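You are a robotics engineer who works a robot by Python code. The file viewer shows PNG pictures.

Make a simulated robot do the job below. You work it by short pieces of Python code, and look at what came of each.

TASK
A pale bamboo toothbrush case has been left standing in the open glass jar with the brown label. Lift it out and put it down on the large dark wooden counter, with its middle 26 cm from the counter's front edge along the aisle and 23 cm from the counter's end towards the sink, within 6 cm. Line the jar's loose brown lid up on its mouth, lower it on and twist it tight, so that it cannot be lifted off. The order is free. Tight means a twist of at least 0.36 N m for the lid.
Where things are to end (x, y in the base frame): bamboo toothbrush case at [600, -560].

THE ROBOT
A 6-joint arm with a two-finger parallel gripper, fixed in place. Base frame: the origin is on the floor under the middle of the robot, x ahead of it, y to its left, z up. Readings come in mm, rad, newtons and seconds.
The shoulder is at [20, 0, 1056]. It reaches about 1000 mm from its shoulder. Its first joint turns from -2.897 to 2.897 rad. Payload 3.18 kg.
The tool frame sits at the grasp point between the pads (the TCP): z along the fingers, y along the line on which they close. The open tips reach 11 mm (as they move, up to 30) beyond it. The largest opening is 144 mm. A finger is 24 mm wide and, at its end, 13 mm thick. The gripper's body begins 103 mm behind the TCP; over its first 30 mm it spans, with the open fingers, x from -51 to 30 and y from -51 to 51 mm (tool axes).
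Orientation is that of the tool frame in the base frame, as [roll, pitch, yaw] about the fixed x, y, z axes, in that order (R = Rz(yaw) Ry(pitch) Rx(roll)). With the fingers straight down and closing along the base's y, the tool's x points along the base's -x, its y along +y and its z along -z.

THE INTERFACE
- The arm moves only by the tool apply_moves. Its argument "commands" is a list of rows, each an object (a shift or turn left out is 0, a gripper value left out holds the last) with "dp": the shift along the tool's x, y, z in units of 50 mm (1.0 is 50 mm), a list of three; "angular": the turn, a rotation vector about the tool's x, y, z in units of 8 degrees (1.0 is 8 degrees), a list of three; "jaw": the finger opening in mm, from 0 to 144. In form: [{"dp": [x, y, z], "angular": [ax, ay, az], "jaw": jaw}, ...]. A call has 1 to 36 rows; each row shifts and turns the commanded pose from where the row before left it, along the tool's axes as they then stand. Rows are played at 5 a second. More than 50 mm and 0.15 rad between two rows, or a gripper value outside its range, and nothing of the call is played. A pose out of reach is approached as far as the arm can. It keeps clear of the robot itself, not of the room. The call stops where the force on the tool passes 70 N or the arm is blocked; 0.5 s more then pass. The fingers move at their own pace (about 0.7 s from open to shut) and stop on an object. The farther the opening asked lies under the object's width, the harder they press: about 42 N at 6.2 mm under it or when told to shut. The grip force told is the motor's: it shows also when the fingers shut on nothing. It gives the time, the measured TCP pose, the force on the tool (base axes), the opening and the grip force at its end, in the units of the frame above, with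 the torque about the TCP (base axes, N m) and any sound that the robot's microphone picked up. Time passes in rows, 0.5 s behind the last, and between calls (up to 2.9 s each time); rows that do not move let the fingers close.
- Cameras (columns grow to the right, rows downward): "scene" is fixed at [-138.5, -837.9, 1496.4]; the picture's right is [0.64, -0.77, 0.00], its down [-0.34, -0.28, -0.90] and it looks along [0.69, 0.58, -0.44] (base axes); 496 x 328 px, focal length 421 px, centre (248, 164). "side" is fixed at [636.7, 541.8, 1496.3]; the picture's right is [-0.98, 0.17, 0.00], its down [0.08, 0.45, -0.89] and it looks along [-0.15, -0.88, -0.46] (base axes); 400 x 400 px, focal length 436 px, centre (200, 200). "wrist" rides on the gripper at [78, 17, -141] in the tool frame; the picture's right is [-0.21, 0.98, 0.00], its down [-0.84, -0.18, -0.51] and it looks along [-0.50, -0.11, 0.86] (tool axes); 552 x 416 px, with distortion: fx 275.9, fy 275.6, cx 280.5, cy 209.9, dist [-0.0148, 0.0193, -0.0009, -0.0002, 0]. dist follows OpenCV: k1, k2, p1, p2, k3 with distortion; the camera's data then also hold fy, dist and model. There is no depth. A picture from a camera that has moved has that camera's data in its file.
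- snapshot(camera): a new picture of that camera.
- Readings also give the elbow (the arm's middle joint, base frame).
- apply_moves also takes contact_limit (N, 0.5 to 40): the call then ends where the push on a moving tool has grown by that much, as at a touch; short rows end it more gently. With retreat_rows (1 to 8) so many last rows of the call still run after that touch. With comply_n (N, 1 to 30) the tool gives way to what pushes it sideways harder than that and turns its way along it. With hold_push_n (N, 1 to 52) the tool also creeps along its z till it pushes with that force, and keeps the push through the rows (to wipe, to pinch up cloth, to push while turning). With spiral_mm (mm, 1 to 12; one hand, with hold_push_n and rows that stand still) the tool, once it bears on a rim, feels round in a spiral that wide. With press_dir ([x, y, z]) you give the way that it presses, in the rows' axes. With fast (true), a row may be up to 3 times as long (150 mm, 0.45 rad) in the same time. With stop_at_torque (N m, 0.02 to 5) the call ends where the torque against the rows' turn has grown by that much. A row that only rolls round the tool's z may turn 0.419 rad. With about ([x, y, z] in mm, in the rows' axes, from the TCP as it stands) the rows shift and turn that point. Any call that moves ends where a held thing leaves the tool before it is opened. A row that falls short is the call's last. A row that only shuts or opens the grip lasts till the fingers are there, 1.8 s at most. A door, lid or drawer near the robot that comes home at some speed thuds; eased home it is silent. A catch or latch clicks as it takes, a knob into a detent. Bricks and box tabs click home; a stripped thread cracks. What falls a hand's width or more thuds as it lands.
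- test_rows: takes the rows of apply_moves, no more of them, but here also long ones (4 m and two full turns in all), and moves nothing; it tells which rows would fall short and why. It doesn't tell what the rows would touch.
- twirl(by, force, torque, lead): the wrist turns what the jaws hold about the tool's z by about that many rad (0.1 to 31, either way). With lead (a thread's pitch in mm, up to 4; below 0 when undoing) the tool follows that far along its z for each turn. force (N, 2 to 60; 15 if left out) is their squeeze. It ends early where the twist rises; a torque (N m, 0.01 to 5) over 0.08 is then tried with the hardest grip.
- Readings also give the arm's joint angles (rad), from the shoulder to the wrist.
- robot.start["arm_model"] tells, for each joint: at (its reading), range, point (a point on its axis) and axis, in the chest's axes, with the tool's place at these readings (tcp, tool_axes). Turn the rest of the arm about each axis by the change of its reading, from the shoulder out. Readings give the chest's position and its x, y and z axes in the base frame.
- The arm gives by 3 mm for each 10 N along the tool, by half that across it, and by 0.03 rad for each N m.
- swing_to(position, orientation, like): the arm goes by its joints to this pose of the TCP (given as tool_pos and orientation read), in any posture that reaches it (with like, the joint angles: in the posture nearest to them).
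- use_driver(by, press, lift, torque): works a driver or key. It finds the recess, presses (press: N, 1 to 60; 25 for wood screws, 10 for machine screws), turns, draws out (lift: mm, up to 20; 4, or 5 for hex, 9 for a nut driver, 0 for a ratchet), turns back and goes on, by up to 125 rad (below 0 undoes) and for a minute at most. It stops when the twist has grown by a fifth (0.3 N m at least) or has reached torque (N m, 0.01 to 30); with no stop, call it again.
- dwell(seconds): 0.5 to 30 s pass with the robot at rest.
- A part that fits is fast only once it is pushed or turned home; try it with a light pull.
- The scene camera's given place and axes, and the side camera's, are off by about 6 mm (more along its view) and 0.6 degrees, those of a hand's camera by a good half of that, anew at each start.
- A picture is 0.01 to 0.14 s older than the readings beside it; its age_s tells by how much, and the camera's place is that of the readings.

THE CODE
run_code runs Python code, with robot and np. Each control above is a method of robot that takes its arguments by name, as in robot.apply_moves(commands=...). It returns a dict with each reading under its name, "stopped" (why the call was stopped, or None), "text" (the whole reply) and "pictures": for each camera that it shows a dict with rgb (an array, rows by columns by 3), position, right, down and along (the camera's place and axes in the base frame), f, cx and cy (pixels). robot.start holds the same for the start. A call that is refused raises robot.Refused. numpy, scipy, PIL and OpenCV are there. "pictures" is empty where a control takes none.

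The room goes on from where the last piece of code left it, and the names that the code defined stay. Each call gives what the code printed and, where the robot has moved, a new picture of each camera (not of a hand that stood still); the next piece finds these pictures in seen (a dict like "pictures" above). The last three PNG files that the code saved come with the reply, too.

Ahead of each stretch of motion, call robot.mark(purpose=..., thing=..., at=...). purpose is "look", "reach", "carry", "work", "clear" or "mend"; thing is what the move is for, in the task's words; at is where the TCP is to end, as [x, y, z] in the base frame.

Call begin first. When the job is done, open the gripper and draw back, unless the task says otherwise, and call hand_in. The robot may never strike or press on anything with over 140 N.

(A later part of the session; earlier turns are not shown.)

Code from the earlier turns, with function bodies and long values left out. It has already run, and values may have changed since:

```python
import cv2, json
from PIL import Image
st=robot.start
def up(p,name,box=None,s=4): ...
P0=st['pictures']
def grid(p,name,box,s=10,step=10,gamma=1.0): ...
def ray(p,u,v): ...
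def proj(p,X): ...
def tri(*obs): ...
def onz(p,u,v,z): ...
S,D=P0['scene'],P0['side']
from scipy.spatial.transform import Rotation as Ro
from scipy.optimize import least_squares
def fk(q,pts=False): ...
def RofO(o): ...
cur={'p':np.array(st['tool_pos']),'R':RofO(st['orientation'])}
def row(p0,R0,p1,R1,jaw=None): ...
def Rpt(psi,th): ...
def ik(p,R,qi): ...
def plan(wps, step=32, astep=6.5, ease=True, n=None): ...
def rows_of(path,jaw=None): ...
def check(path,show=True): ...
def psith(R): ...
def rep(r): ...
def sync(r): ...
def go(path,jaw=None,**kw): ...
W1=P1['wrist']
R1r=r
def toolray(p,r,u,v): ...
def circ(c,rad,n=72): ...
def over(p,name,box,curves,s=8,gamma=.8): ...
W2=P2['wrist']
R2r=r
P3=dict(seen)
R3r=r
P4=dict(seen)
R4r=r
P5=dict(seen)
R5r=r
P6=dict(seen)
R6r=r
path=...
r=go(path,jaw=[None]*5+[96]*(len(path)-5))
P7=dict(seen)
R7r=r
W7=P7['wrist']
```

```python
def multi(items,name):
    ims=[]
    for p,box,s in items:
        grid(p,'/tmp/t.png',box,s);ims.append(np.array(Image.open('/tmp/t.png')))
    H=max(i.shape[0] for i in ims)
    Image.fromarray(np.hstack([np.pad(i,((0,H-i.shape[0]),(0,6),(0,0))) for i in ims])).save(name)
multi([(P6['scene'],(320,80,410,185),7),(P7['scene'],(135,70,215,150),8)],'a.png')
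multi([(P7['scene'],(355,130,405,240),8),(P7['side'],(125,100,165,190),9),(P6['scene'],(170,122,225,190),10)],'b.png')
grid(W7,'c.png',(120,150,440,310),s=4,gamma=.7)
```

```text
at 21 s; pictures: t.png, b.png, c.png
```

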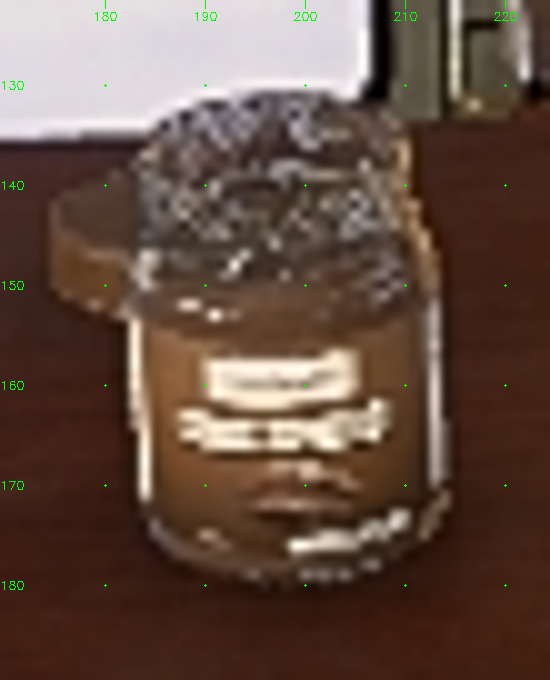

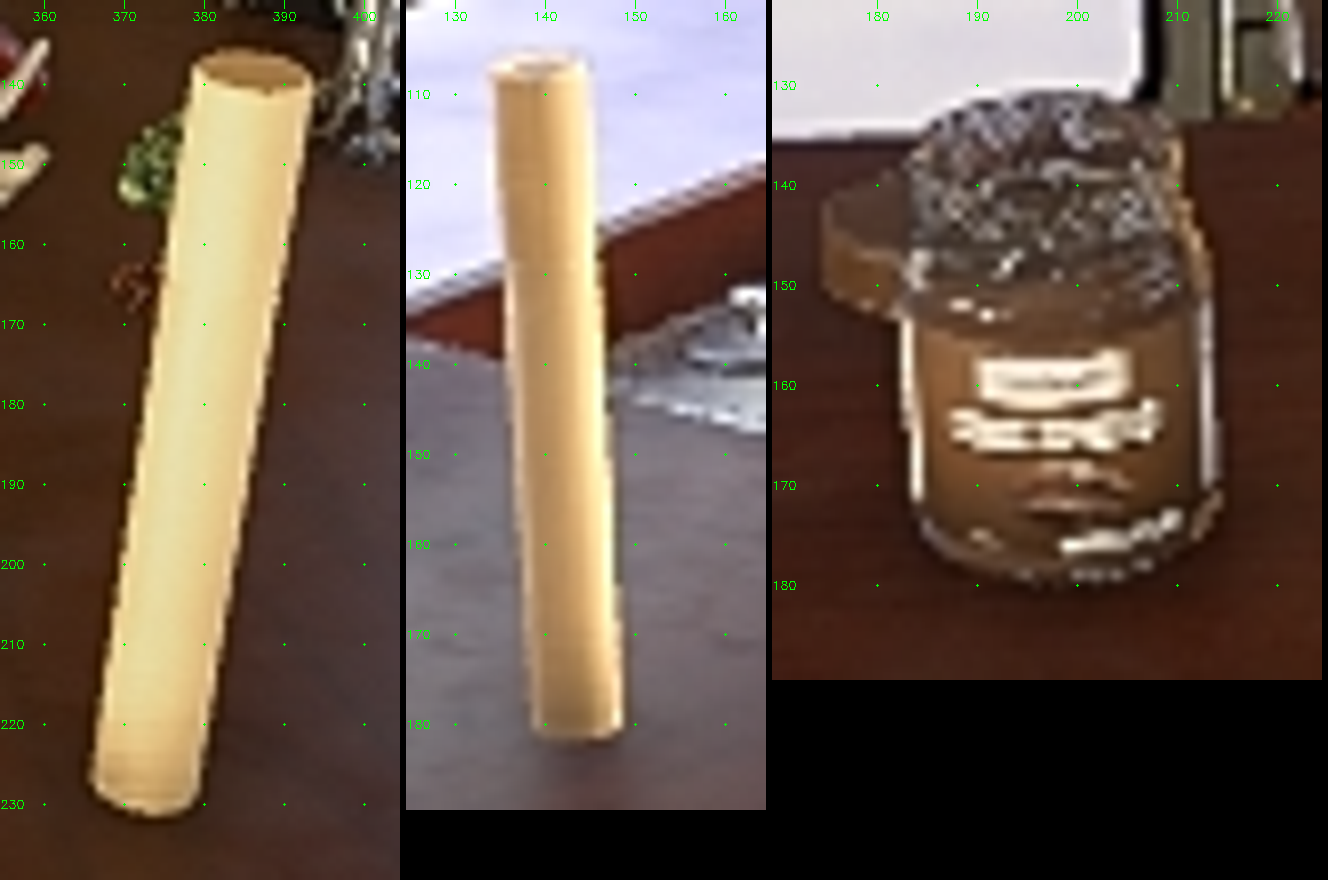

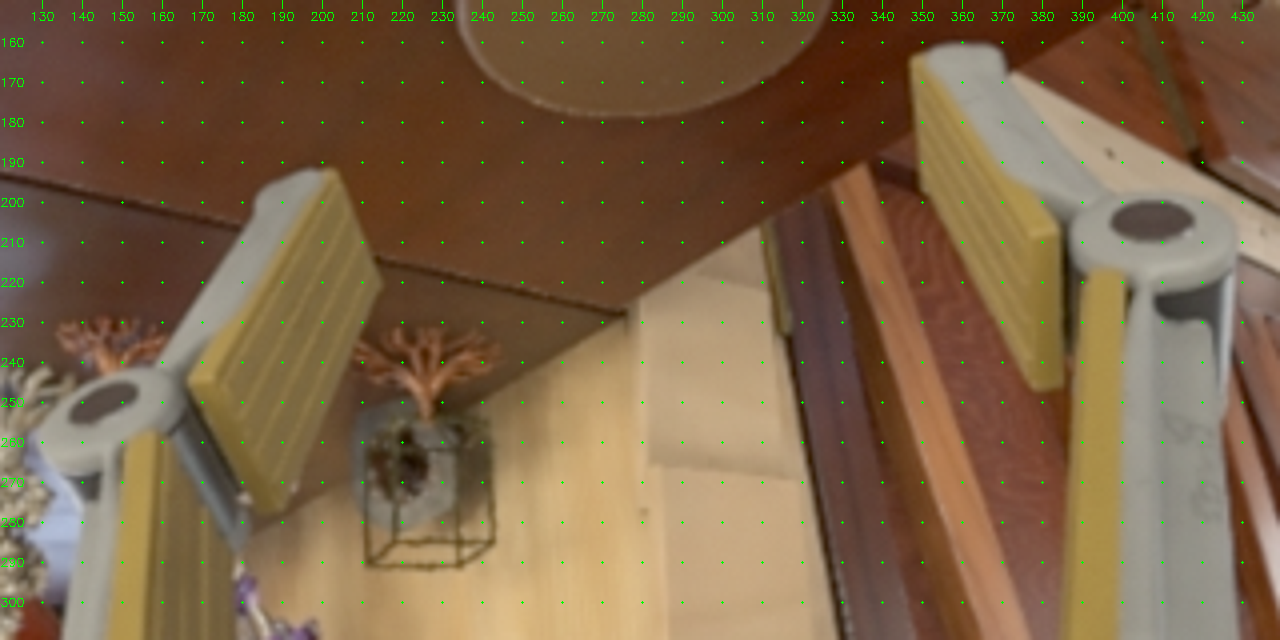

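View /workdir/runs/start0/a.png

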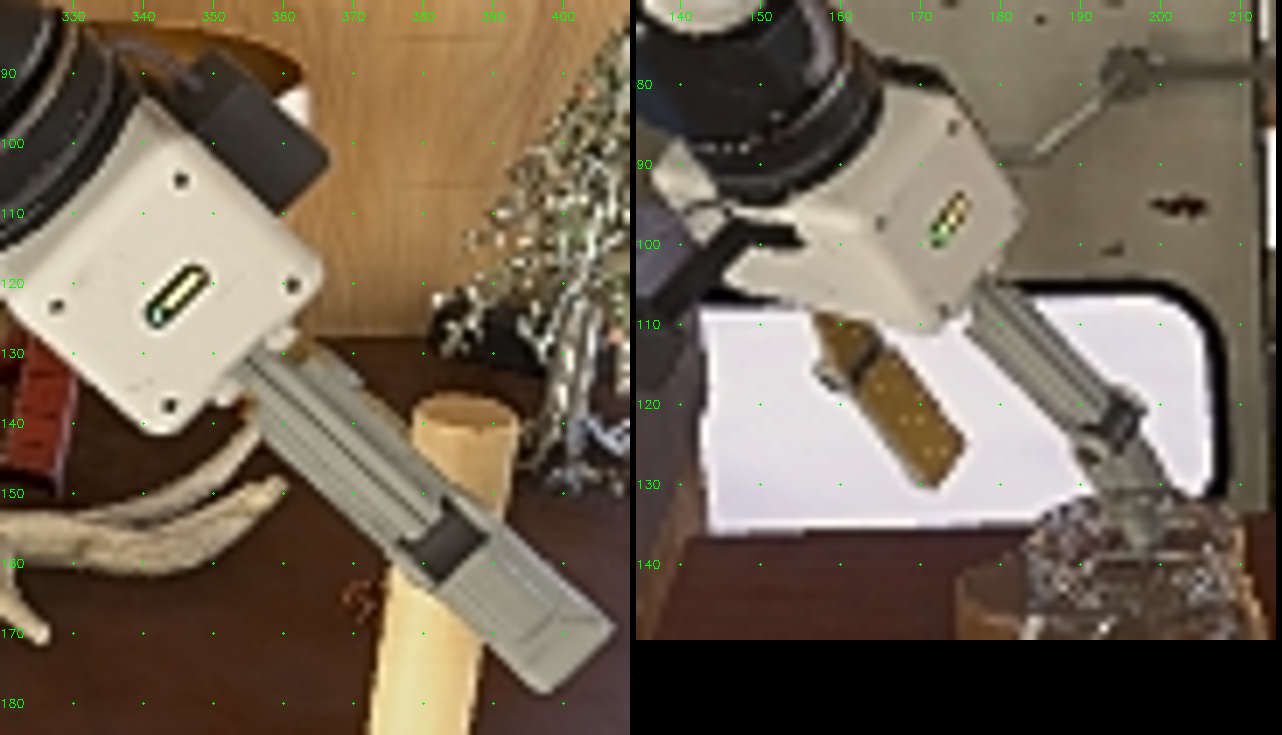

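```python
CP=np.array([78.55,17.0,-140.5]);ca=np.array([-0.4968,-0.1058,0.8614]);cr=np.array([-0.2083,0.9781,0]);cr/=np.linalg.norm(cr);ca-=cr*(ca@cr);ca/=np.linalg.norm(ca)
CR=np.c_[cr,np.cross(ca,cr),ca]
def pose_of(r,W):
    Ra=RofO(r['orientation']);Rb=np.c_[W['right'],W['down'],W['along']]@CR.T
    R=Ro.from_matrix([Ra,Rb]).mean().as_matrix();Rb=Ro.from_matrix(Rb).as_matrix()
    return (np.array(r['tool_pos'])+W['position']-Rb@CP)/2,R
POSE={0:pose_of(st,P0['wrist']),1:pose_of(R1r,W1),2:pose_of(R2r,W2),6:pose_of(R6r,P6['wrist']),7:pose_of(R7r,W7)}
PAR={} # name:(init,sigma)
def par(n,v,s=1e3): PAR[n]=(np.atleast_1d(np.array(v,float)),np.broadcast_to(np.array(s,float),np.atleast_1d(v).shape))
for c in 'SD': par(c,[0]*6,[5,5,8,.5,.5,.5])
par('W',[0]*6,[3,3,4,.3,.3,.3])
for k in POSE: par(f'p{k}',[0]*6,[.4,.4,.4,.06,.06,.06])
def rv(v): return Ro.from_rotvec(np.radians(v)).as_matrix()
def tool(x,k):
    p,R=POSE[k];d=x.get(f'p{k}',np.zeros(6));return p+d[:3],rv(d[3:])@R
def cam(x,c,rgb=None):
    if c in('S','D'):
        b=S if c=='S' else D;R=np.c_[b['right'],b['down'],b['along']];p=b['position']+R@x[c][:3];R=R@rv(x[c][3:])
    else:
        b=W1;pt,Rt=tool(x,c);p=pt+Rt@(CP+CR@x['W'][:3]);R=Rt@CR@rv(x['W'][3:])
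    o=dict(b);o.update(position=p,right=R[:,0],down=R[:,1],along=R[:,2])
    if rgb is not None:o['rgb']=rgb['rgb']
    return o
OBS=[]
def opt(c,fn,uv,s=.5): OBS.append(('p',c,fn,np.array(uv,float),s))
def ocir(c,fn,uv,s=.5): OBS.append(('c',c,fn,np.array(uv,float),s))
def T(x,k,v): p,R=tool(x,k);return p+np.atleast_2d(v)@R.T
par('scr',[20,40,-150,-110])
def scr(k,sg): return lambda x:T(x,k,[[-x['scr'][0],sg*x['scr'][1],x['scr'][2]],[x['scr'][0],sg*x['scr'][1],x['scr'][2]],[-x['scr'][0],sg*x['scr'][1],x['scr'][3]],[x['scr'][0],sg*x['scr'][1],x['scr'][3]]])
opt('D',scr(2,1),[(262.7,139.5),(280,159.8),(240,157.2),(257.8,176.8)],.3)
opt('D',scr(7,1),[(214.8,228.8),(240.3,240.3),(197,254.3),(222.5,265.2)],.3)
opt('D',scr(0,1),[(365.3,287.3),(391,285.7),(362.7,307.7),(388,305.3)],.4)
opt('S',scr(2,-1),[(163.8,73.3),(153.2,90),(177.8,84),(167.3,99.8)],.3)
opt('S',scr(6,-1),[(345.3,105.2),(327.7,123.1),(361.3,120.3),(343.8,137.5)],.3)
opt('S',scr(7,-1),[(174,85.2),(165,97.2),(181.5,96.3),(173,108.3)],.5)
# pads: half width hw, half gap g, tip z, length
par('pad',[11.5,54,0],[.7,10,1.5])
def pad(k,sg):
    def f(x):
        hw,L,tl=x['pad'];g,z=x[f'g{k}'];return T(x,k,[[hw,sg*g,z],[-hw,sg*g,z],[-hw,sg*(g+tl),z-L],[hw,sg*(g+tl),z-L]])
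    return f
par('g1',[36.2,22],[1.5,20]);par('g7',[48.1,20],[1.5,20]);par('g2',[25.8,24],[1.5,20])
opt(1,pad(1,-1),[(221.5,188),(231,217),(212,270),(197,238)],.8);opt(1,pad(1,1),[(328,166),(331,197),(353,246),(350,210)],.8)
opt(7,pad(7,-1),[(204,192.5),(215,221),(189.5,277),(173,246)],.8);opt(7,pad(7,1),[(347,164),(349.5,196),(378,246.5),(376.5,208)],.8)
opt(2,pad(2,-1),[(236,184),(244.5,212),(229.5,265),(217,231.5)],1);opt(2,lambda x:pad(2,1)(x)[[0,2,3]],[(312,168),(332.5,247.5),(328,212)],1)
opt('D',lambda x:pad(7,-1)(x)[:2],[(151.7,296.3),(138.5,293)],.6)
opt('S',lambda x:pad(7,1)(x)[:2],[(172,130.5),(175.8,124.5)],.8)
# case
par('ct',[538,-101,1197]);par('ct2',[599,-559,1192]);par('tab',[987])
for c,uv in[('S',(194.6,98.2)),('D',(193,179)),(1,(303,226)),(2,(288.7,271))]: opt(c,lambda x:x['ct'],[uv],.5)
for c,uv in[('S',(386,138.4)),('D',(139.3,107)),(6,(285.5,272.5))]: opt(c,lambda x:x['ct2'],[uv],.5 if c!=6 else 1.5)
ocir('S',lambda x:((*x['ct2'][:2],x['tab'][0]),13),[(366.3,228.5),(369,230.7),(373,231.6),(377,230.9),(379,228.7)],.6)
ocir('D',lambda x:((*x['ct2'][:2],x['tab'][0]),13),[(138.7,180.8),(141,181.7),(144,181.8),(147,181.3),(148.5,180)],.6)
par('corner',[814,20])
for c,uv in[('S',(234,133.6)),('D',(27,351.6)),(7,(276,228))]: opt(c,lambda x:[*x['corner'],x['tab'][0]],[uv],1.2)
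par('ant',[777,-266,1002])
for c,uv in[('S',(300.6,157.3)),('D',(67.3,240.3)),(1,(240,155.5)),(2,(224.5,161.5)),(7,(52,256))]: opt(c,lambda x:x['ant'],[uv],1.2)
# lid
par('lid',[632,45,36,20]);par('fil',[1.2],[.6])
top=lambda x:((*x['lid'][:2],x['tab'][0]+x['lid'][3]-.4),x['lid'][2]-.4)
flat=lambda x:((*x['lid'][:2],x['tab'][0]+x['lid'][3]),x['lid'][2]-x['fil'][0])
bot=lambda x:((*x['lid'][:2],x['tab'][0]+.4),x['lid'][2]-.3)
ocir(7,top,[(233.7,156),(238,165.5),(246,172.5),(260,177.8),(275,179.2),(290,177.7),(305,172.6),(318,164),(326,153.5),(329.2,143)])
ocir(7,flat,[(240,141),(250,130.7),(262,124.2),(275,120.6),(288,119.6),(300,121),(312,125),(322,132)])
ocir(7,bot,[(234,120.5),(240,112.5),(250,104),(260,98.6),(272,95.2),(284,94.2),(297,95.6),(310,100.7),(319,107.5)])
ocir(1,top,[(388.5,59),(393,63.8),(402,66),(412,64.8),(425,59.5),(440,50),(450,40.7),(457,30),(459.4,21)])
ocir(1,flat,[(392,46),(400,35),(410,26.3),(420,20.3),(432,15.4),(443,14),(452,15.5)])
ocir(1,bot,[(384,35),(390,24.5),(400,14),(410,6.5),(420,1.2)],.7)
ocir('D',top,[(124.3,335.5),(129,328.7),(136,323.5),(143,321.2),(150,320.4),(160,322),(167,326),(171,331.5)])
ocir('D',bot,[(127,358),(132,362),(140,365.2),(148,366),(157,364.8),(165,360.5),(170,355),(172.5,350)])
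# jar
par('jar',[537,-102]);par('mouth',[1099,33]);par('lab',[1055,39.5])
mo=lambda x:((*x['jar'],x['mouth'][0]),x['mouth'][1]);lb=lambda x:((*x['jar'],x['lab'][0]),x['lab'][1])
ocir(2,mo,[(212,121),(217,131),(227,137.5),(243,141.5),(292,133),(303,126.5),(311,118.5),(316,107)],.7)
ocir(1,mo,[(247,123),(251,130),(260,134.5),(270,136),(304,128.5),(313,122.5),(319,116),(321.3,109)],.7)
ocir('D',mo,[(173.5,230),(176,225.3),(183,221.7),(192,220.3),(204,222.5),(210,226.5),(212,231)],.7)
ocir('S',mo,[(183.5,136),(186,133),(191,131.2),(197,130.4),(204,131.2),(209.5,133.5)],.7)
ocir(2,lb,[(197,54),(203,42),(215,30.5),(230,22),(250,15),(270,13.2),(285,16),(300,24)],.7)
ocir(1,lb,[(236,75),(241,66),(250,58),(262,51.5),(275,47.8),(288,47),(300,48.7),(310,53)],.7)
ocir('S',lb,[(186,154),(192,156),(198,156.3),(205,155),(210,153)],1)
def resid(x,detail=False):
    out=[];cams={}
    for kind,c,fn,uv,s in OBS:
        if c not in cams:cams[c]=cam(x,c)
        p=cams[c]
        if kind=='p': e=(proj(p,fn(x))-uv).ravel()
        else:
            g=fn(x);q=proj(p,circ(*g,181) if isinstance(g,tuple) else g);a=q[:-1];d=q[1:]-a
            i=((uv[:,None]-(a+d/2)[None])**2).sum(2).argmin(1);v=uv-a[i]
            e=(d[i,0]*v[:,1]-d[i,1]*v[:,0])/np.linalg.norm(d[i],axis=1)
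        if detail:print(kind,c,e.round(1))
        out.append(e/s)
    for n,(v,s) in PAR.items():out.append((x[n]-v)/s)
    return np.concatenate(out)
def solve(x0=None):
    ks=list(PAR);ix=np.cumsum([0]+[len(PAR[k][0]) for k in ks])
    un=lambda v:{k:v[ix[i]:ix[i+1]] for i,k in enumerate(ks)}
    v0=np.concatenate([(x0 or {}).get(k,PAR[k][0]) for k in ks])
    s=least_squares(lambda v:resid(un(v)),v0,loss='soft_l1',f_scale=2,max_nfev=25,x_scale='jac')
    sd=un(np.sqrt(np.diag(np.linalg.inv(s.jac.T@s.jac))));x=un(s.x)
    for k in ks:print(k,x[k].round(2),'+-',sd[k].round(2))
    print(s.cost,len(s.fun));return x
X=solve();_=resid(X,True)
```

```text
S [-2.   -4.12 -0.18 -0.15 -0.26 -0.1 ] +- [2.38 2.09 1.86 0.14 0.15 0.1 ]
D [-4.3   1.88 -0.76 -0.22  0.22 -0.2 ] +- [2.21 1.67 1.83 0.12 0.14 0.12]
W [ 2.17 -3.04 -4.77  0.13 -0.02  0.1 ] +- [0.45 1.   1.42 0.17 0.15 0.1 ]
p0 [-0.37 -0.01  0.17  0.   -0.01  0.01] +- [0.43 0.39 0.39 0.06 0.06 0.06]
p1 [ 0.24  0.02 -0.49 -0.01  0.02  0.01] +- [0.38 0.32 0.39 0.06 0.06 0.06]
p2 [-0.43  0.1  -0.4  -0.02 -0.02 -0.  ] +- [0.37 0.3  0.33 0.06 0.06 0.06]
p6 [ 0.07 -0.04  0.01  0.    0.    0.  ] +- [0.39 0.39 0.37 0.06 0.06 0.06]
p7 [ 0.44 -0.09  0.86  0.02 -0.01 -0.02] +- [0.41 0.33 0.42 0.06 0.06 0.06]
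scr [  20.86   49.34 -157.98 -116.39] +- [0.14 0.92 1.52 1.62]
pad [11.34 56.55  2.06] +- [0.14 0.57 0.25]
g1 [36.33 26.43] +- [0.31 2.11]
g7 [48.14 23.64] +- [0.35 2.07]
g2 [26.24 28.41] +- [0.31 2.13]
ct [ 536.77  -99.19 1195.8 ] +- [1.29 0.47 1.26]
ct2 [ 599.1  -559.67 1191.97] +- [1.43 1.24 1.41]
tab [987.03] +- [1.86]
corner [812.55  27.42] +- [2.5  1.59]
ant [ 777.15 -259.34  998.92] +- [2.58 1.96 2.36]
lid [629.84  50.02  36.66  20.77] +- [1.31 0.43 0.22 0.46]
fil [2.73] +- [0.34]
jar [537.49 -98.64] +- [1.19 0.42]
mouth [1096.13   33.99] +- [1.47 0.32]
lab [1058.2    40.26] +- [1.58 0.57]
103.36189243479532 340
p D [-0.2 -0.  -0.  -0.2  0.2 -0.   0.  -0.3]
p D [-0.1  0.1 -0.2  0.1  0.2  0.3  0.2 -0.2]
p D [ 0.1 -0.5  2.2 -2.2 -2.6  2.5 -0.8  1.4]
p S [ 0.   0.   0.1 -0.1 -0.3 -0.2  0.   0.1]
p S [ 0.   0.1  0.   0.1 -0.1 -0.1 -0.1 -0. ]
p S [ 0.4  0.1  0.3  0.1 -0.1  0.1 -0.3 -0.1]
p 1 [-0.2 -0.2  0.3 -1.5 -0.2  0.4 -0.2 -0.6]
p 1 [-0.4  0.6  0.7 -0.2  0.3  0.9 -0.5 -0.1]
p 7 [-0.1  0.4 -0.1 -0.5  0.5  0.3  0.1 -1.3]
p 7 [-0.3  0.6  0.2 -0.6  0.1 -0.1 -0.   0.3]
p 2 [-0.1 -0.3  0.5 -0.4  0.6 -0.  -0.4  0.2]
p 2 [ 0.   0.5  0.7  0.3 -0.2 -0.4]
p D [-0.4 -0.5  0.4 -1.4]
p S [-0.2  0.3  0.2  0.5]
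p S [ 0.1 -0.4]
p D [-0.1 -0.4]
p 1 [-0.2 -1.7]
p 2 [0.2 0.4]
p S [0.2 0.1]
p D [ 0.1 -0.1]
p 6 [ 0.4 -0.1]
c S [ 0.1  0.2  0.1 -0.1  0.3]
c D [ 0.4 -0.1 -0.3 -0.1  0. ]
p S [-1.  -0.6]
p D [-0.8  0.4]
p 7 [-1.  -1.5]
p S [ 0.  -0.3]
p D [-0.6  0.6]
p 1 [ 0.2 -0.1]
p 2 [ 0.6 -0.3]
p 7 [-0.9  0.1]
c 7 [-0.3 -0.1  0.  -0.1 -0.2 -0.  -0.1 -0.3 -0.6 -0.1]
c 7 [ 0.1  0.  -0.  -0.2 -0.4 -0.6 -0.5  0.3]
c 7 [ 0.5 -0.2 -0.2  0.2  0.2  0.1  0.3  0.3  0.8]
c 1 [-0.2 -0.2  0.2  0.5  0.1  0.   0.  -0.2  0.2]
c 1 [ 0.2  0.3  0.5  0.4  0.3 -0.2  0. ]
c 1 [ 0.3 -0.3 -0.8 -1.  -1.2]
c D [ 0.4  0.1  0.3  0.2  0.1 -0.  -0.1 -0.3]
c D [ 0.4 -0.2 -0.3 -0.2  0.3  0.3  0.1  0.3]
c 2 [ 0.1  0.7  0.6  0.2 -0.8 -0.8 -0.9 -0.5]
c 1 [ 0.2  0.6  0.4  0.1 -0.4 -0.5 -0.2  0.1]
c D [-0.2  0.4  0.6  0.6  0.3 -0.  -0.1]
c S [-0.   0.3  0.4  0.5  0.1  0.1]
c 2 [-0.2 -0.7 -1.6 -2.  -0.7  0.8  1.4  1.2]
c 1 [-0.1  0.2  0.   0.1  0.2  0.1  0.4  0.6]
c S [-0.4  0.2  0.3  0.1 -0. ]
at 21 s; pictures: none, as the robot has not moved
```

```python
# the commanded pose persists between calls: carry my estimate of it on
Rm4=RofO(R4r['orientation']);Rc=Rpt(-44,48)@Rm4.T@Rpt(psith(Rm4)[0],48);pc=np.array([600,-560,1155.9])
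Off=Rc@RofO(R6r['orientation']).T
cur['p']=pc+Off@(cur['p']-R6r['tool_pos']);cur['R']=Off@cur['R'];cur['w']=np.array([*cur['p'],*psith(cur['R'])[:2]])
print(cur['p'],psith(cur['R']))
def go(path,jaw=None,**kw):
    r=robot.apply_moves(commands=rows_of(path,jaw),**kw);w=np.array(path[-1],float);w0=cur['w']
    rep(r)
    if r['stopped']:
        A=np.vstack([w0,path]);A=np.vstack([np.linspace(a,b,30) for a,b in zip(A[:-1],A[1:])])
        m=np.array([*r['tool_pos'],*psith(RofO(r['orientation']))[:2]]);w=A[(((A-m)*[1,1,1,3,3])**2).sum(1).argmin()]
    cur['p']=w[:3].copy();cur['R']=Rpt(w[3],w[4]);cur['w']=w
    return r
robot.mark(purpose='reach',thing="jar's brown lid",at=[623,49.5,1019])
path=plan([(619,48.5,1040,5,33),(623,49.7,1018.8,5,33)],step=10)
r=go(path,jaw=[None]*3+[88]*(len(path)-3))
```

```text
[ 611.70451889   43.55513805 1064.71946712] (np.float64(5.231137170487426), np.float64(32.984725706053894), np.float64(0.2519625657511919))
t 22.9 stop None pos [623.1, 50.0, 1018.3] psi/th/roll [ 4.93 33.06  0.12] F [-0.1, -1.0, -1.1] T [-0.03, -0.04, -0.01] w 87.9 g 0.0 q [-0.08, 0.342, 0.0, 1.878, 0.016, 0.344, -0.019]
at 23 s; pictures: scene, wrist, side
```

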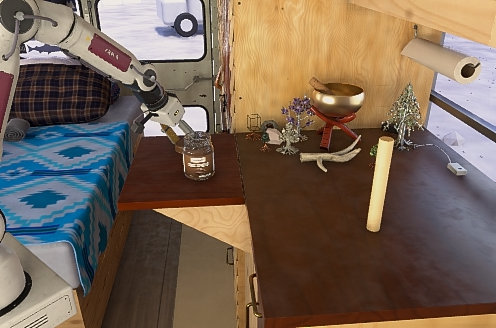

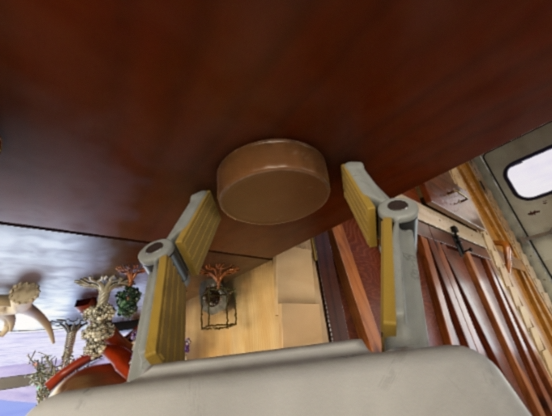

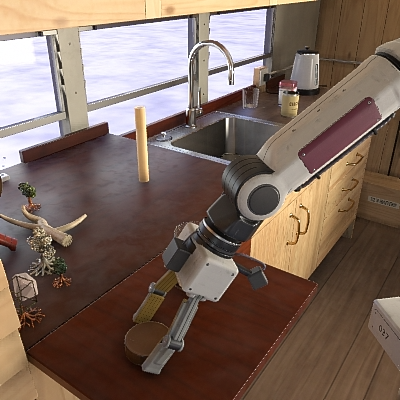

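```python
P8=dict(seen);R8r=r;POSE[8]=pose_of(r,P8['wrist'])
def seg(a,b,n=15): return np.linspace(a,b,n)
def padlines(x,k,g,z):
    out=[]
    for sg in(-1,1):
        c=T(x,k,[[11.3,sg*g,z],[-11.3,sg*g,z],[-11.3,sg*(g+2),z-56.5],[11.3,sg*(g+2),z-56.5]])
        out+=[seg(c[i],c[(i+1)%4]) for i in range(4)]
    return out
cs=[circ(*top(X)),circ(*bot(X))]+padlines(X,8,44,24.7)
over(cam(X,8,P8['wrist']),'a.png',(165,125,395,275),cs,s=6,gamma=.6)
over(cam(X,'D',P8['side']),'b.png',(115,240,245,385),cs,s=7,gamma=.6)
print(T(X,8,[[12,36,26.4],[-12,36,26.4]]))
```

```text
[[ 623.97515819   85.70372521  990.19127935]
 [ 644.01321528   87.39808437 1003.29110436]]
at 23 s; pictures: a.png, b.png
```

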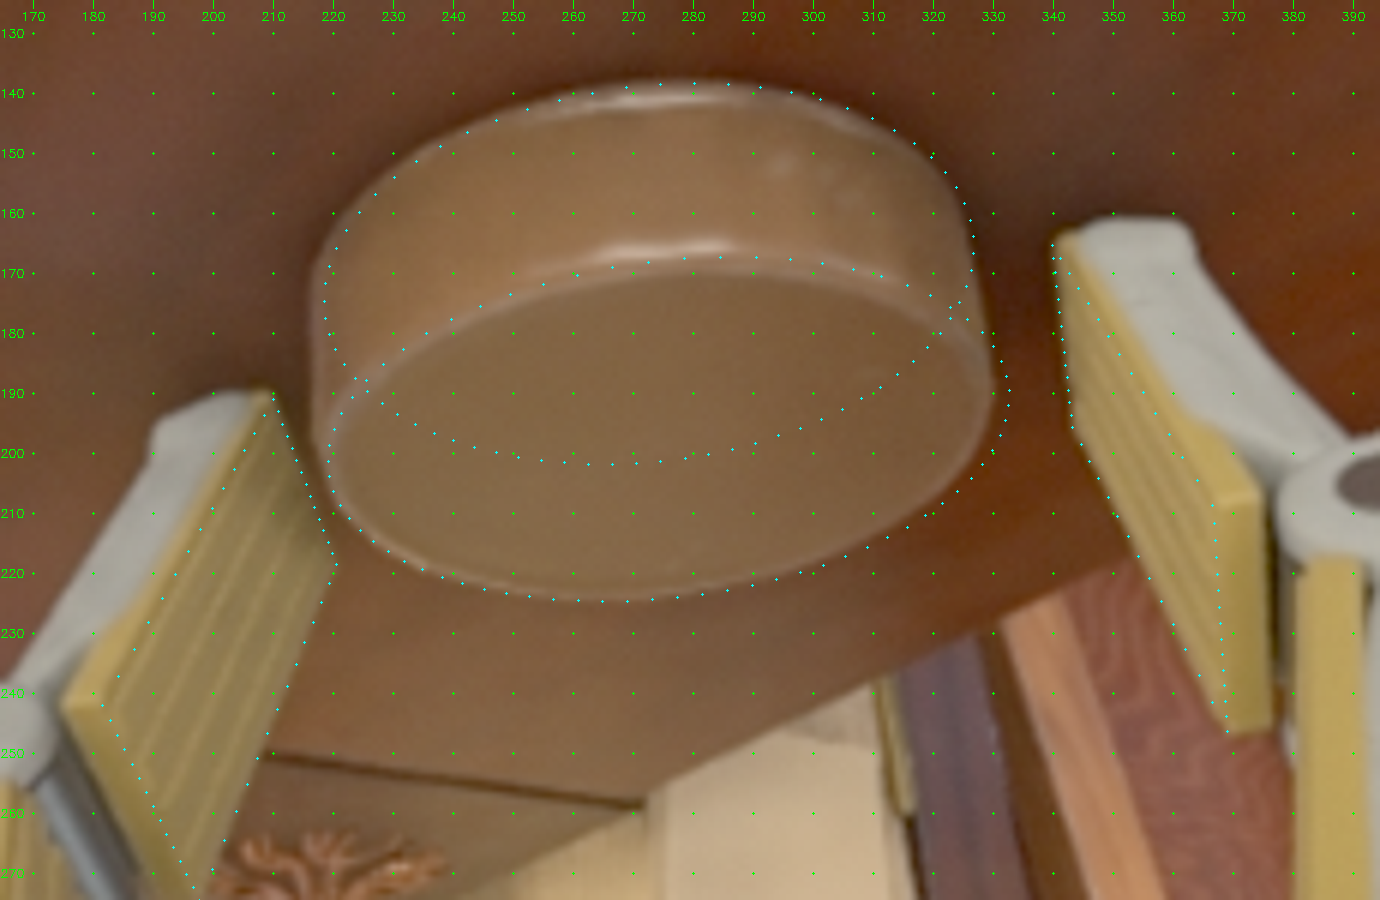

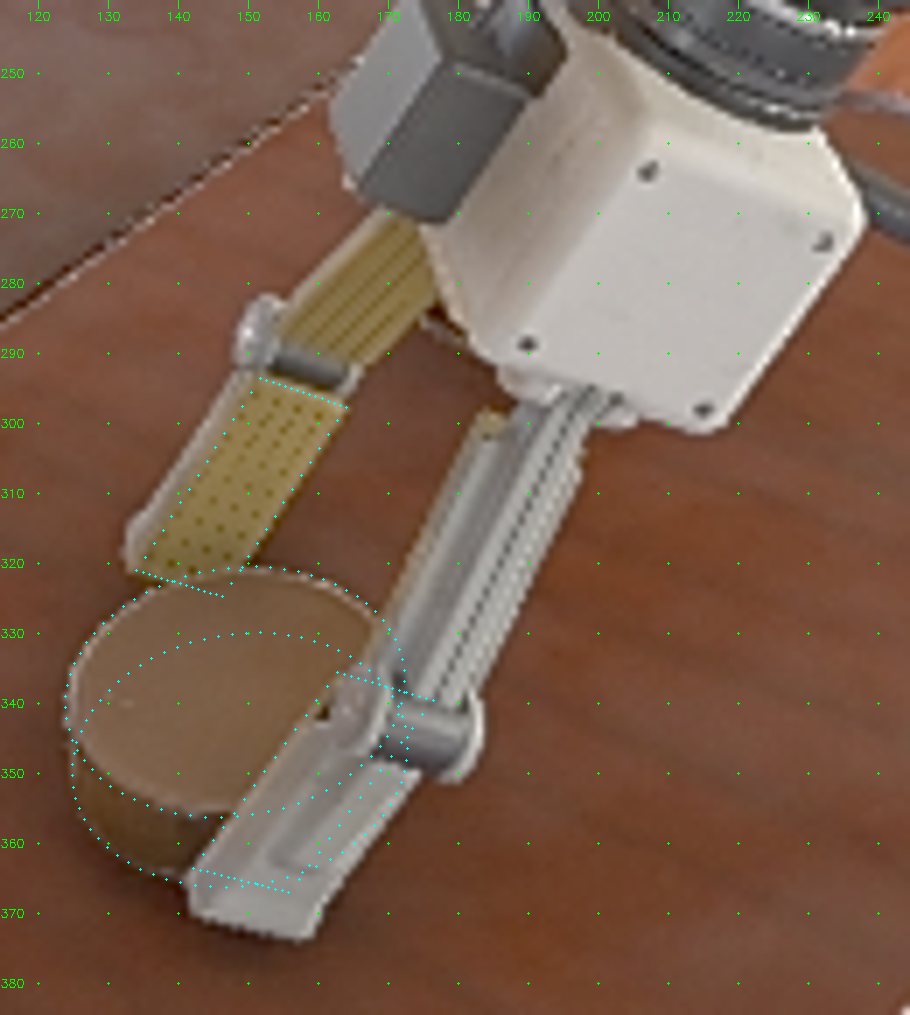

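```python
r=robot.apply_moves(commands=[{'jaw':74},{'jaw':62},{}]);rep(r)
```

```text
t 24.3 stop None pos [623.1, 50.0, 1018.2] psi/th/roll [ 4.93 33.06  0.12] F [1.0, 0.4, 0.4] T [0.0, 0.01, -0.04] w 72.1 g 38.1 q [-0.08, 0.342, 0.0, 1.878, 0.014, 0.344, -0.017]
at 24 s; pictures: scene, wrist, side
```

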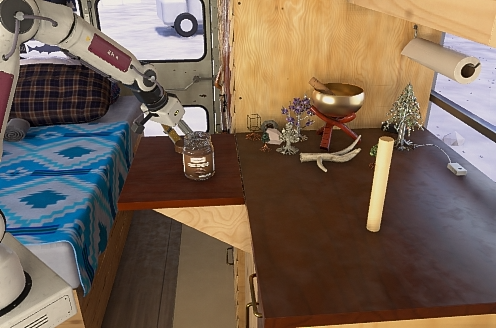

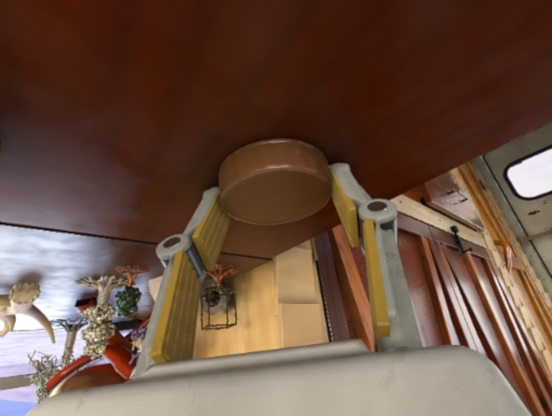

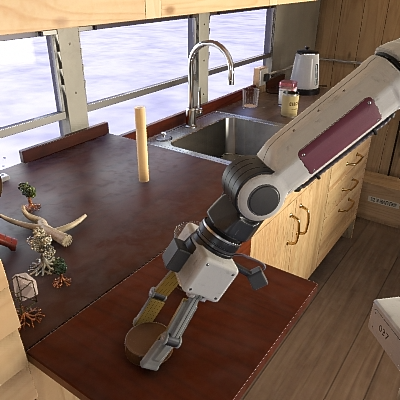

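```python
P9=dict(seen);R9r=r;POSE[9]=pose_of(r,P9['wrist'])
J=np.array([537.4,-99.3]);OFF=np.array([6.7,0])
def at(psi,z,th=33,J_=None,off=None):
    c,s=np.cos(np.radians(psi)),np.sin(np.radians(psi));o=OFF if off is None else off
    j=J if J_ is None else J_
    return np.array([j[0]-c*o[0]+s*o[1],j[1]-s*o[0]-c*o[1],z,psi,th])
for z in(1148,1139,1120,1108):
    for sgn in(1,-1):
        q=cur['q'].copy();o=[]
        for d in (0,15,30,35,40,43,46,49):
            w=at(-11+sgn*d,z);q,m,e=ik(w[:3],Rpt(w[3],w[4]),q);o.append(f'{w[3]:.0f}:{q[5]:.2f}')
        print(z,*o)
```

```text
1148 -11:0.65 4:0.71 19:0.84 24:0.90 29:0.96 32:1.00 35:1.03 38:1.07
1148 -11:0.65 -26:0.71 -41:0.85 -46:0.90 -51:0.96 -54:1.00 -57:1.04 -60:1.07
1139 -11:0.62 4:0.68 19:0.82 24:0.88 29:0.94 32:0.97 35:1.01 38:1.05
1139 -11:0.62 -26:0.68 -41:0.83 -46:0.88 -51:0.94 -54:0.98 -57:1.01 -60:1.05
1120 -11:0.57 4:0.63 19:0.77 24:0.83 29:0.89 32:0.93 35:0.97 38:1.00
1120 -11:0.57 -26:0.63 -41:0.78 -46:0.84 -51:0.90 -54:0.93 -57:0.97 -60:1.01
1108 -11:0.53 4:0.59 19:0.74 24:0.80 29:0.86 32:0.90 35:0.94 38:0.98
1108 -11:0.53 -26:0.60 -41:0.75 -46:0.81 -51:0.87 -54:0.91 -57:0.94 -60:0.98
at 24 s; pictures: none, as the robot has not moved
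```

```python
robot.mark(purpose='carry',thing="jar's brown lid",at=at(27,1115)[:3].round().tolist())
path=plan([(620,46,1070,6.5,33),(596,6,1134,13,33),(560,-55,1147,21,33),at(27,1139)],step=22)
check(path,False)
r=go(path)
```

```text
t 27.7 stop None pos [531.8, -101.3, 1138.5] psi/th/roll [26.88 32.83 -0.22] F [-0.6, 0.6, 0.0] T [0.02, -0.03, 0.03] w 72.1 g 37.8 q [0.41, 0.127, 0.0, 1.796, 0.555, 0.908, -1.159]
at 28 s; pictures: scene, wrist, side
```

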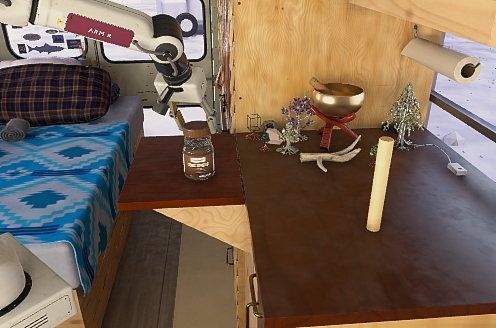

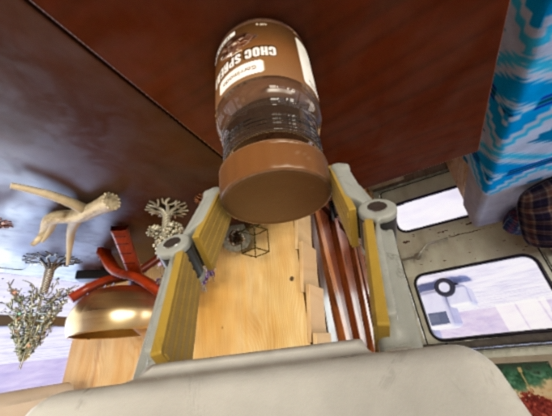

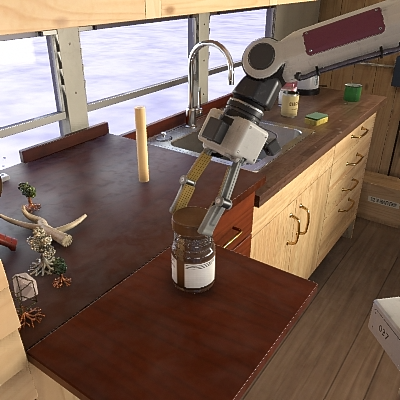

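```python
P10=dict(seen);R10r=r;POSE[10]=pose_of(r,P10['wrist'])
p9,R9=POSE[9]
LT=R9.T@(np.array([*X['lid'][:2],X['tab'][0]])-p9);LT[1]=0;print(LT,T(X,10,LT))
c=T(X,10,LT)[0]
cs=[circ(c+[0,0,.4],36.3),circ(c+[0,0,20.4],36.3),circ(*mo(X)),circ(*lb(X))]
over(cam(X,10,P10['wrist']),'a.png',(200,10,345,230),cs,s=6,gamma=.7)
over(cam(X,'D',P10['side']),'b.png',(160,195,230,300),[k[::3] for k in cs],s=11,gamma=.7)
over(cam(X,'S',P10['scene']),'c.png',(170,110,230,185),[k[::3] for k in cs],s=13,gamma=.7)
```

```text
[11.31928784  0.         30.45935137] [[ 538.25843556  -98.42413178 1106.77449668]]
at 28 s; pictures: a.png, b.png, c.png
```

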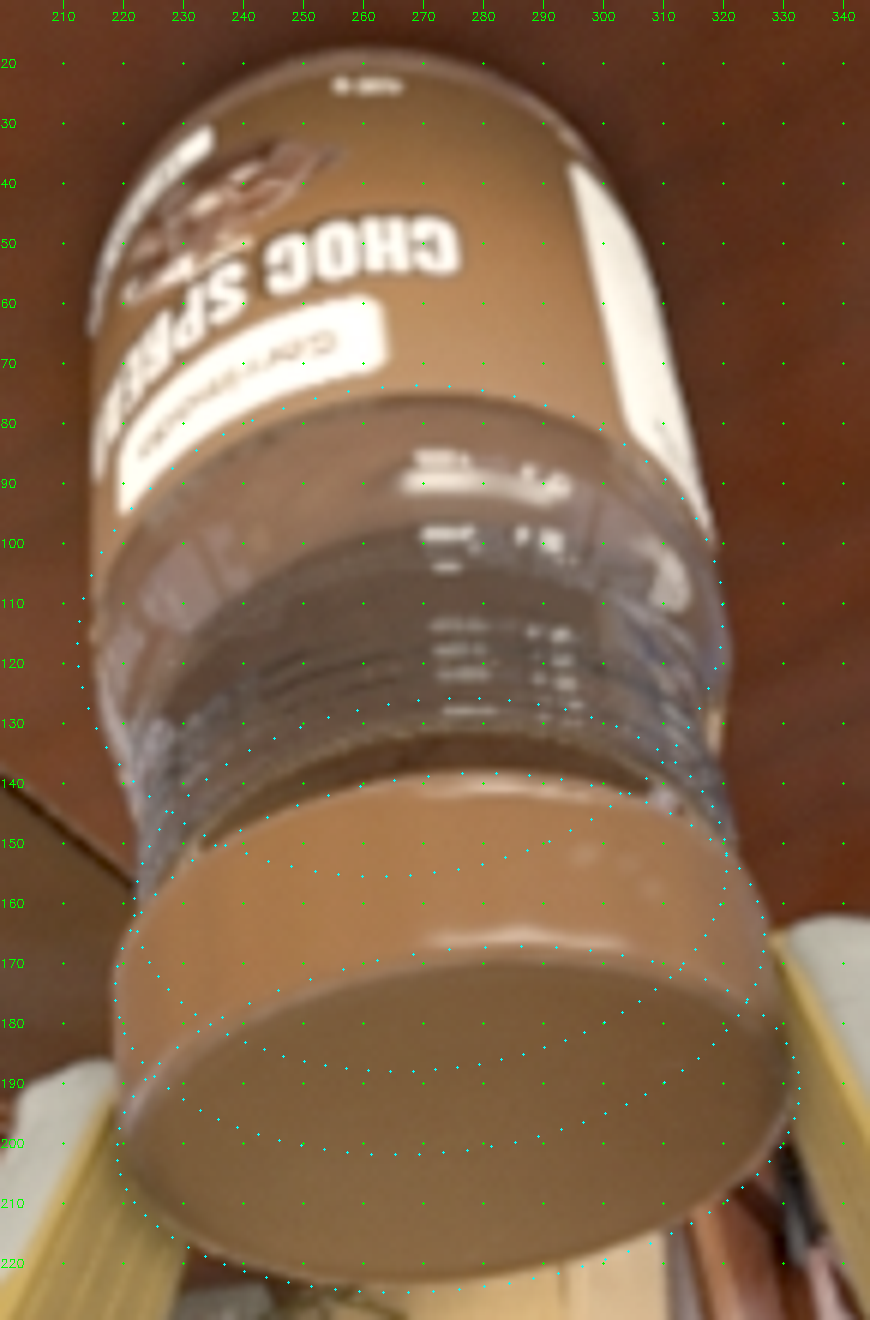

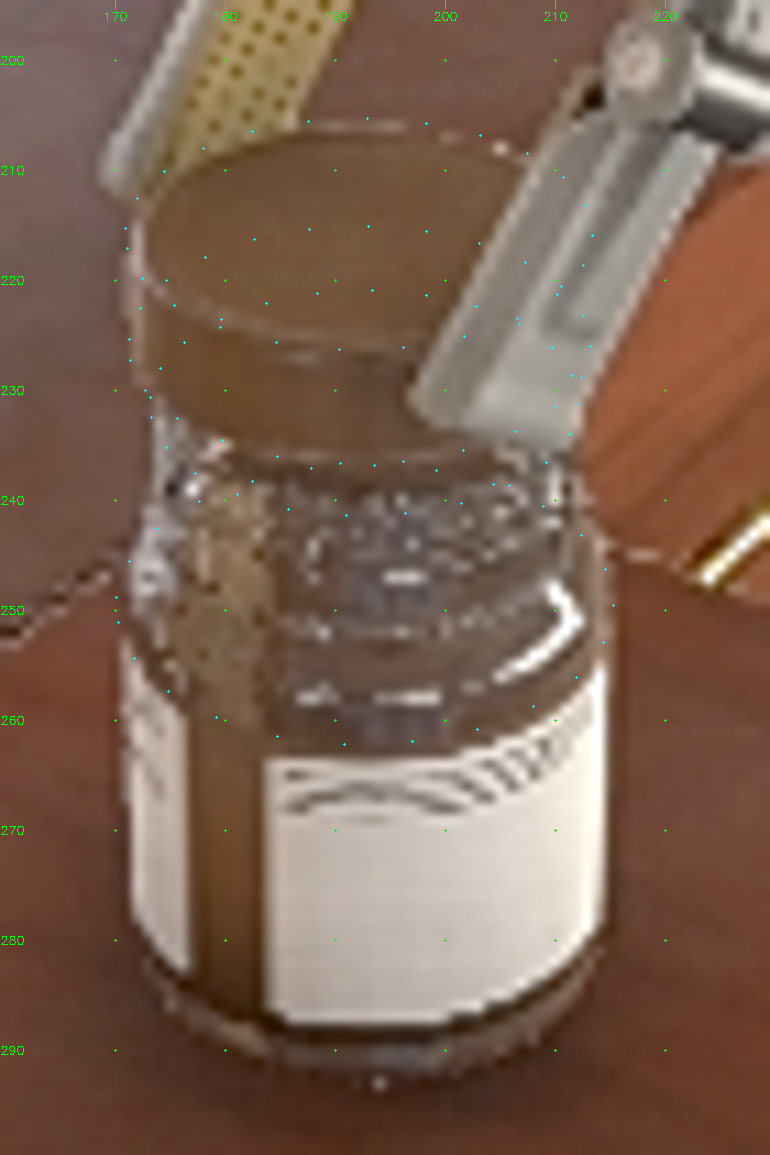

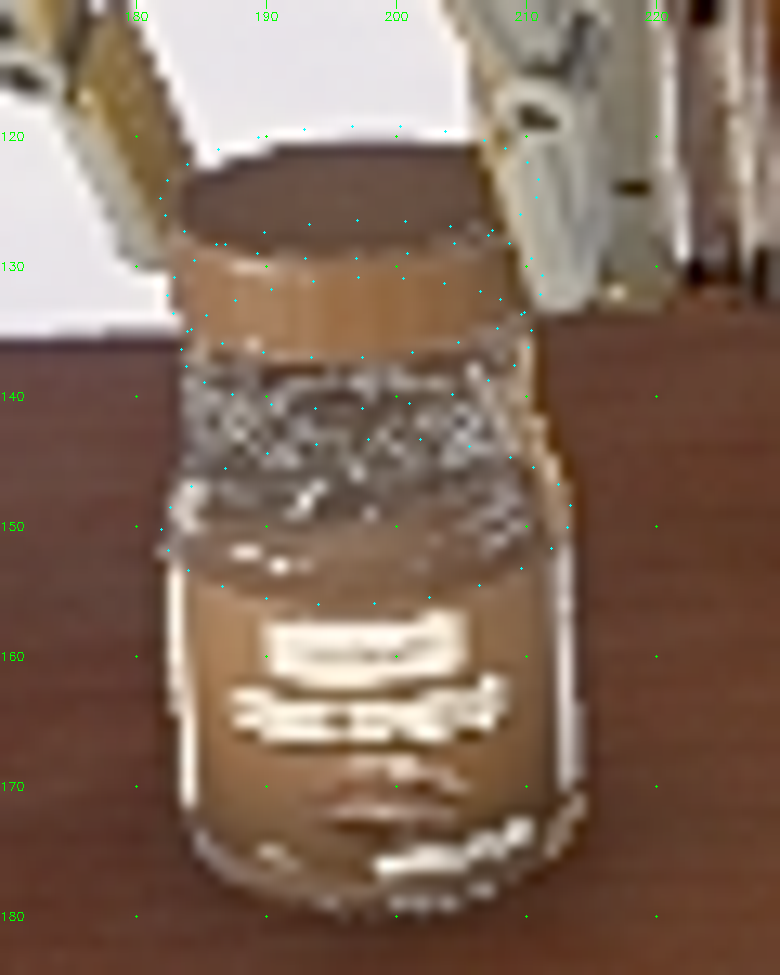

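```python
del OBS[2]
for k in(8,10): par(f'p{k}',[0]*6,[.4,.4,.4,.06,.06,.06])
opt('D',scr(8,1),[(207,264),(232.3,274.2),(190,288.7),(215,298.2)],.3)
ocir(8,top,[(218,206),(224,214.3),(235,220.5),(250,224),(265,224.8),(285,222.5),(305,215.8),(320,206.5),(328,197),(330,189)])
ocir(8,flat,[(225,190),(235,182.7),(250,175.7),(265,171.8),(280,170.3),(295,170.6),(310,173.5),(320,178.5)])
ocir(8,bot,[(217,168),(222,159.5),(232,151),(245,144),(260,139.5),(277,137.7),(295,139.7),(310,144.8),(320,152)])
par('hl',LT);par('ht',[0],[1.5])
def held(x,k,h,rad):
    p,R=tool(x,k);Rl=R@rv([0,x['ht'][0],0])@R9.T
    return T(x,k,x['hl'])+circ((0,0,h),rad,181)@Rl.T
ht=lambda x:held(x,10,x['lid'][3]-.4,x['lid'][2]-.4);hf=lambda x:held(x,10,x['lid'][3],x['lid'][2]-x['fil'][0]);hb=lambda x:held(x,10,.4,x['lid'][2]-.3)
ocir(10,ht,[(222,210.5),(230,217),(245,222.3),(265,223.8),(285,222),(305,215.7),(320,206.7),(329,197.5)])
ocir(10,hf,[(226,191),(236,183),(250,176.3),(265,171.8),(282,169.8),(297,170.3),(310,173),(320,177.5)])
ocir(10,hb,[(219,167),(225,158),(233,151.3),(246,144.5),(260,140),(279,137.8),(296,139.5),(312,145),(322,152.5)])
ocir('D',ht,[(171.7,214.5),(176,209.8),(186,206.4),(194,205.8),(205,207.6)],.6)
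ocir('D',hb,[(173,230.5),(178,234),(186,236.5),(194,237),(202,235.5)],.7)
ocir('S',ht,[(183,124.5),(186,122),(192,120.6),(199,120.2),(206,120.6)],1.)
ocir('S',hb,[(184,135),(189,136.8),(196,137.4),(203,136.5),(208,135)],.6)
ocir(10,lb,[(216,108),(220,98.5),(230,87),(242,80),(256,76.2),(271,75),(285,76.5),(298,81),(310,90)],.7)
ocir('D',lb,[(177,258.5),(180,260),(183,261)],1)
par('lab2',[997]);l2=lambda x:((*x['jar'],x['lab2'][0]),x['lab'][1])
ocir(10,l2,[(218,45),(224,35),(234,26.5),(247,21),(260,19.6),(273,21.2),(285,26.2),(295,35)],.8)
ocir('S',l2,[(185,173),(190,176.3),(198,177.6),(206,176.5),(211,173.5)],1)
par('wl',[1056,999]);w1=lambda x:((*x['jar'],x['wl'][0]),x['lab'][1]);w2=lambda x:((*x['jar'],x['wl'][1]),x['lab'][1])
ocir('D',w1,[(171,253.5),(176,259.7),(184,263.2),(192,263.6),(200,263),(207,261),(212,257.7),(214.3,254.5)],.5)
ocir('D',w2,[(172,278.3),(176,282.7),(184,286.5),(192,287.7),(200,287),(207,284.6),(212,281),(214.3,277.5)],.5)
X=solve(X)
print('lid bottom centre',T(X,10,X['hl']),'jar',X['jar'],'cmd',cur['w'])
```

```text
S [-2.74 -5.46 -0.91 -0.22 -0.25 -0.08] +- [2.45 2.11 1.8  0.13 0.14 0.1 ]
D [-5.06  1.39 -1.   -0.21  0.29 -0.31] +- [1.88 1.73 1.71 0.11 0.13 0.11]
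W [ 1.84 -2.84 -4.82  0.15  0.09  0.13] +- [0.42 0.74 1.02 0.13 0.14 0.09]
p0 [-0.  0. -0. -0.  0.  0.] +- [0.4  0.4  0.4  0.06 0.06 0.06]
p1 [ 0.35 -0.22 -0.59 -0.05  0.03  0.  ] +- [0.38 0.32 0.39 0.06 0.06 0.06]
p2 [-0.36 -0.04 -0.31 -0.01 -0.01 -0.  ] +- [0.32 0.29 0.3  0.06 0.06 0.06]
p6 [ 0.09 -0.09  0.04  0.01  0.    0.  ] +- [0.39 0.4  0.37 0.06 0.06 0.06]
p7 [ 0.29 -0.3   0.64 -0.   -0.01 -0.02] +- [0.28 0.33 0.31 0.05 0.05 0.06]
scr [  20.95   48.54 -158.6  -116.53] +- [0.13 0.8  1.18 1.19]
pad [11.33 56.47  2.05] +- [0.14 0.52 0.24]
g1 [36.28 26.11] +- [0.29 1.51]
g7 [48.08 23.29] +- [0.32 1.46]
g2 [26.2  28.09] +- [0.3  1.54]
ct [ 536.5   -99.26 1196.08] +- [1.01 0.42 0.97]
ct2 [ 598.67 -559.45 1192.3 ] +- [1.11 1.02 1.1 ]
tab [987.41] +- [1.2]
corner [811.86  27.65] +- [2.03 1.57]
ant [ 776.86 -258.66  999.06] +- [2.25 1.89 1.88]
lid [629.25  49.87  36.56  20.78] +- [0.79 0.41 0.16 0.27]
fil [2.54] +- [0.24]
jar [536.81 -98.54] +- [0.7 0.3]
mouth [1096.75   33.85] +- [1.03 0.29]
lab [1058.42   39.62] +- [1.07 0.35]
p8 [-0.02  1.18  0.44  0.04 -0.02  0.01] +- [0.3  0.39 0.35 0.06 0.06 0.06]
p10 [-0.39 -0.06 -0.19  0.01  0.01  0.  ] +- [0.35 0.34 0.35 0.06 0.06 0.06]
hl [12.01 -0.44 30.43] +- [0.41 0.2  1.24]
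ht [0.51] +- [0.27]
lab2 [997.29] +- [1.36]
wl [1054.88 1003.44] +- [1.19 1.29]
87.20286628734182 472
lid bottom centre [[ 537.525676    -99.1365692  1106.24262111]] jar [536.80994178 -98.53755306] cmd [ 531.43025629 -102.34173635 1139.           27.           33.        ]
at 28 s; pictures: none, as the robot has not moved
```

```python
J=np.array([536.8,-99.0]);OFF=np.array([6.5,-.4])
path=[at(27,z) for z in [1136,1133]+list(np.arange(1131,1104,-1.5))]
r=go(path,contact_limit=4)
print(cur['w'])
```

```text
t 31.4 stop stopped in row 16: the force on the tool changed by as much as was asked; the commanded pose now lies on the row's line, as far along as the tool got pos [528.5, -101.1, 1115.6] psi/th/roll [26.89 33.06 -0.02] F [-0.1, -0.7, 0.1] T [0.05, -0.03, 0.0] w 72.1 g 37.8 q [0.414, 0.14, 0.0, 1.852, 0.593, 0.853, -1.213]
[ 530.82686139 -101.59453564 1115.5862069    27.           33.        ]
at 31 s; pictures: scene, wrist, side
```

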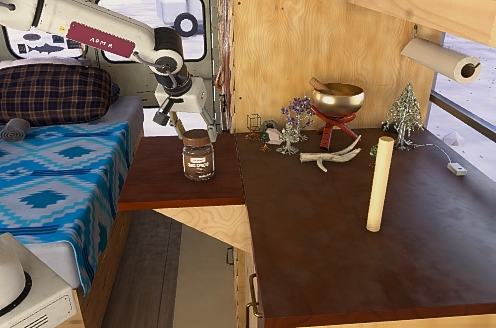

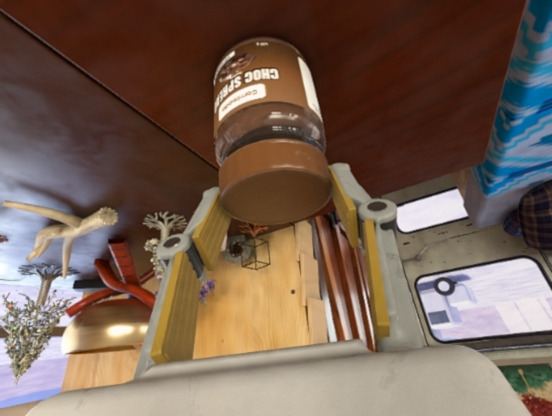

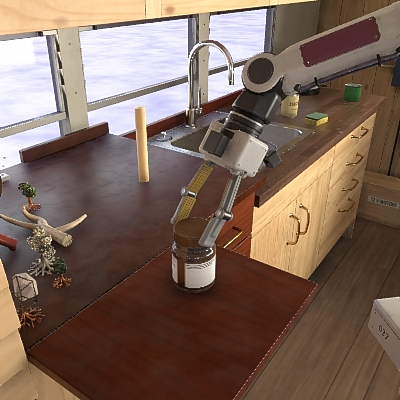

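```python
def view(k,r,P,held_=True):
    POSE[k]=pose_of(r,P['wrist'])
    cs=[circ(*lb(X)),circ(*l2(X))]
    if held_: cs+=[held(X,k,.4,36.3)[::3],held(X,k,20.4,36.2)[::3]]
    over(cam(X,k,P['wrist']),'a.png',(195,25,355,235),cs,s=5,gamma=.7)
    over(cam(X,'D',P['side']),'b.png',(160,195,230,300),[c[::2] for c in cs],s=8,gamma=.7)
    a=np.array(Image.open('b.png'))
    over(cam(X,'S',P['scene']),'b.png',(170,115,230,185),[c[::2] for c in cs],s=12,gamma=.7)
    Image.fromarray(np.hstack([a,np.array(Image.open('b.png'))])).save('b.png')
    print('pose',POSE[k][0].round(1),'lid',T(X,k,X['hl']).round(1))
P11=dict(seen);R11r=r;view(11,r,P11)
def shift(A,B,box):
    g=lambda P:cv2.cvtColor(np.asarray(P['rgb']).astype(np.uint8),cv2.COLOR_RGB2GRAY).astype(np.float32)
    a=g(A)[box[1]:box[3],box[0]:box[2]];M=np.array([[1,0,box[0]],[0,1,box[1]]],np.float32)
    cc,M=cv2.findTransformECC(a,g(B),M,cv2.MOTION_TRANSLATION,(3,100,1e-6),None,1);return (M[:,2]-box[:2]).round(2),round(cc,3)
print(shift(P10['side'],P11['side'],(167,262,220,295)),shift(P10['scene'],P11['scene'],(179,154,218,183)))
```

```text
pose [ 528.5 -101.9 1115.8] lid [[ 534.5  -99.3 1083.8]]
(array([ 0.38, -0.09]), 0.984) (array([-0.11,  0.21]), 0.965)
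at 31 s; pictures: a.png, b.png
```

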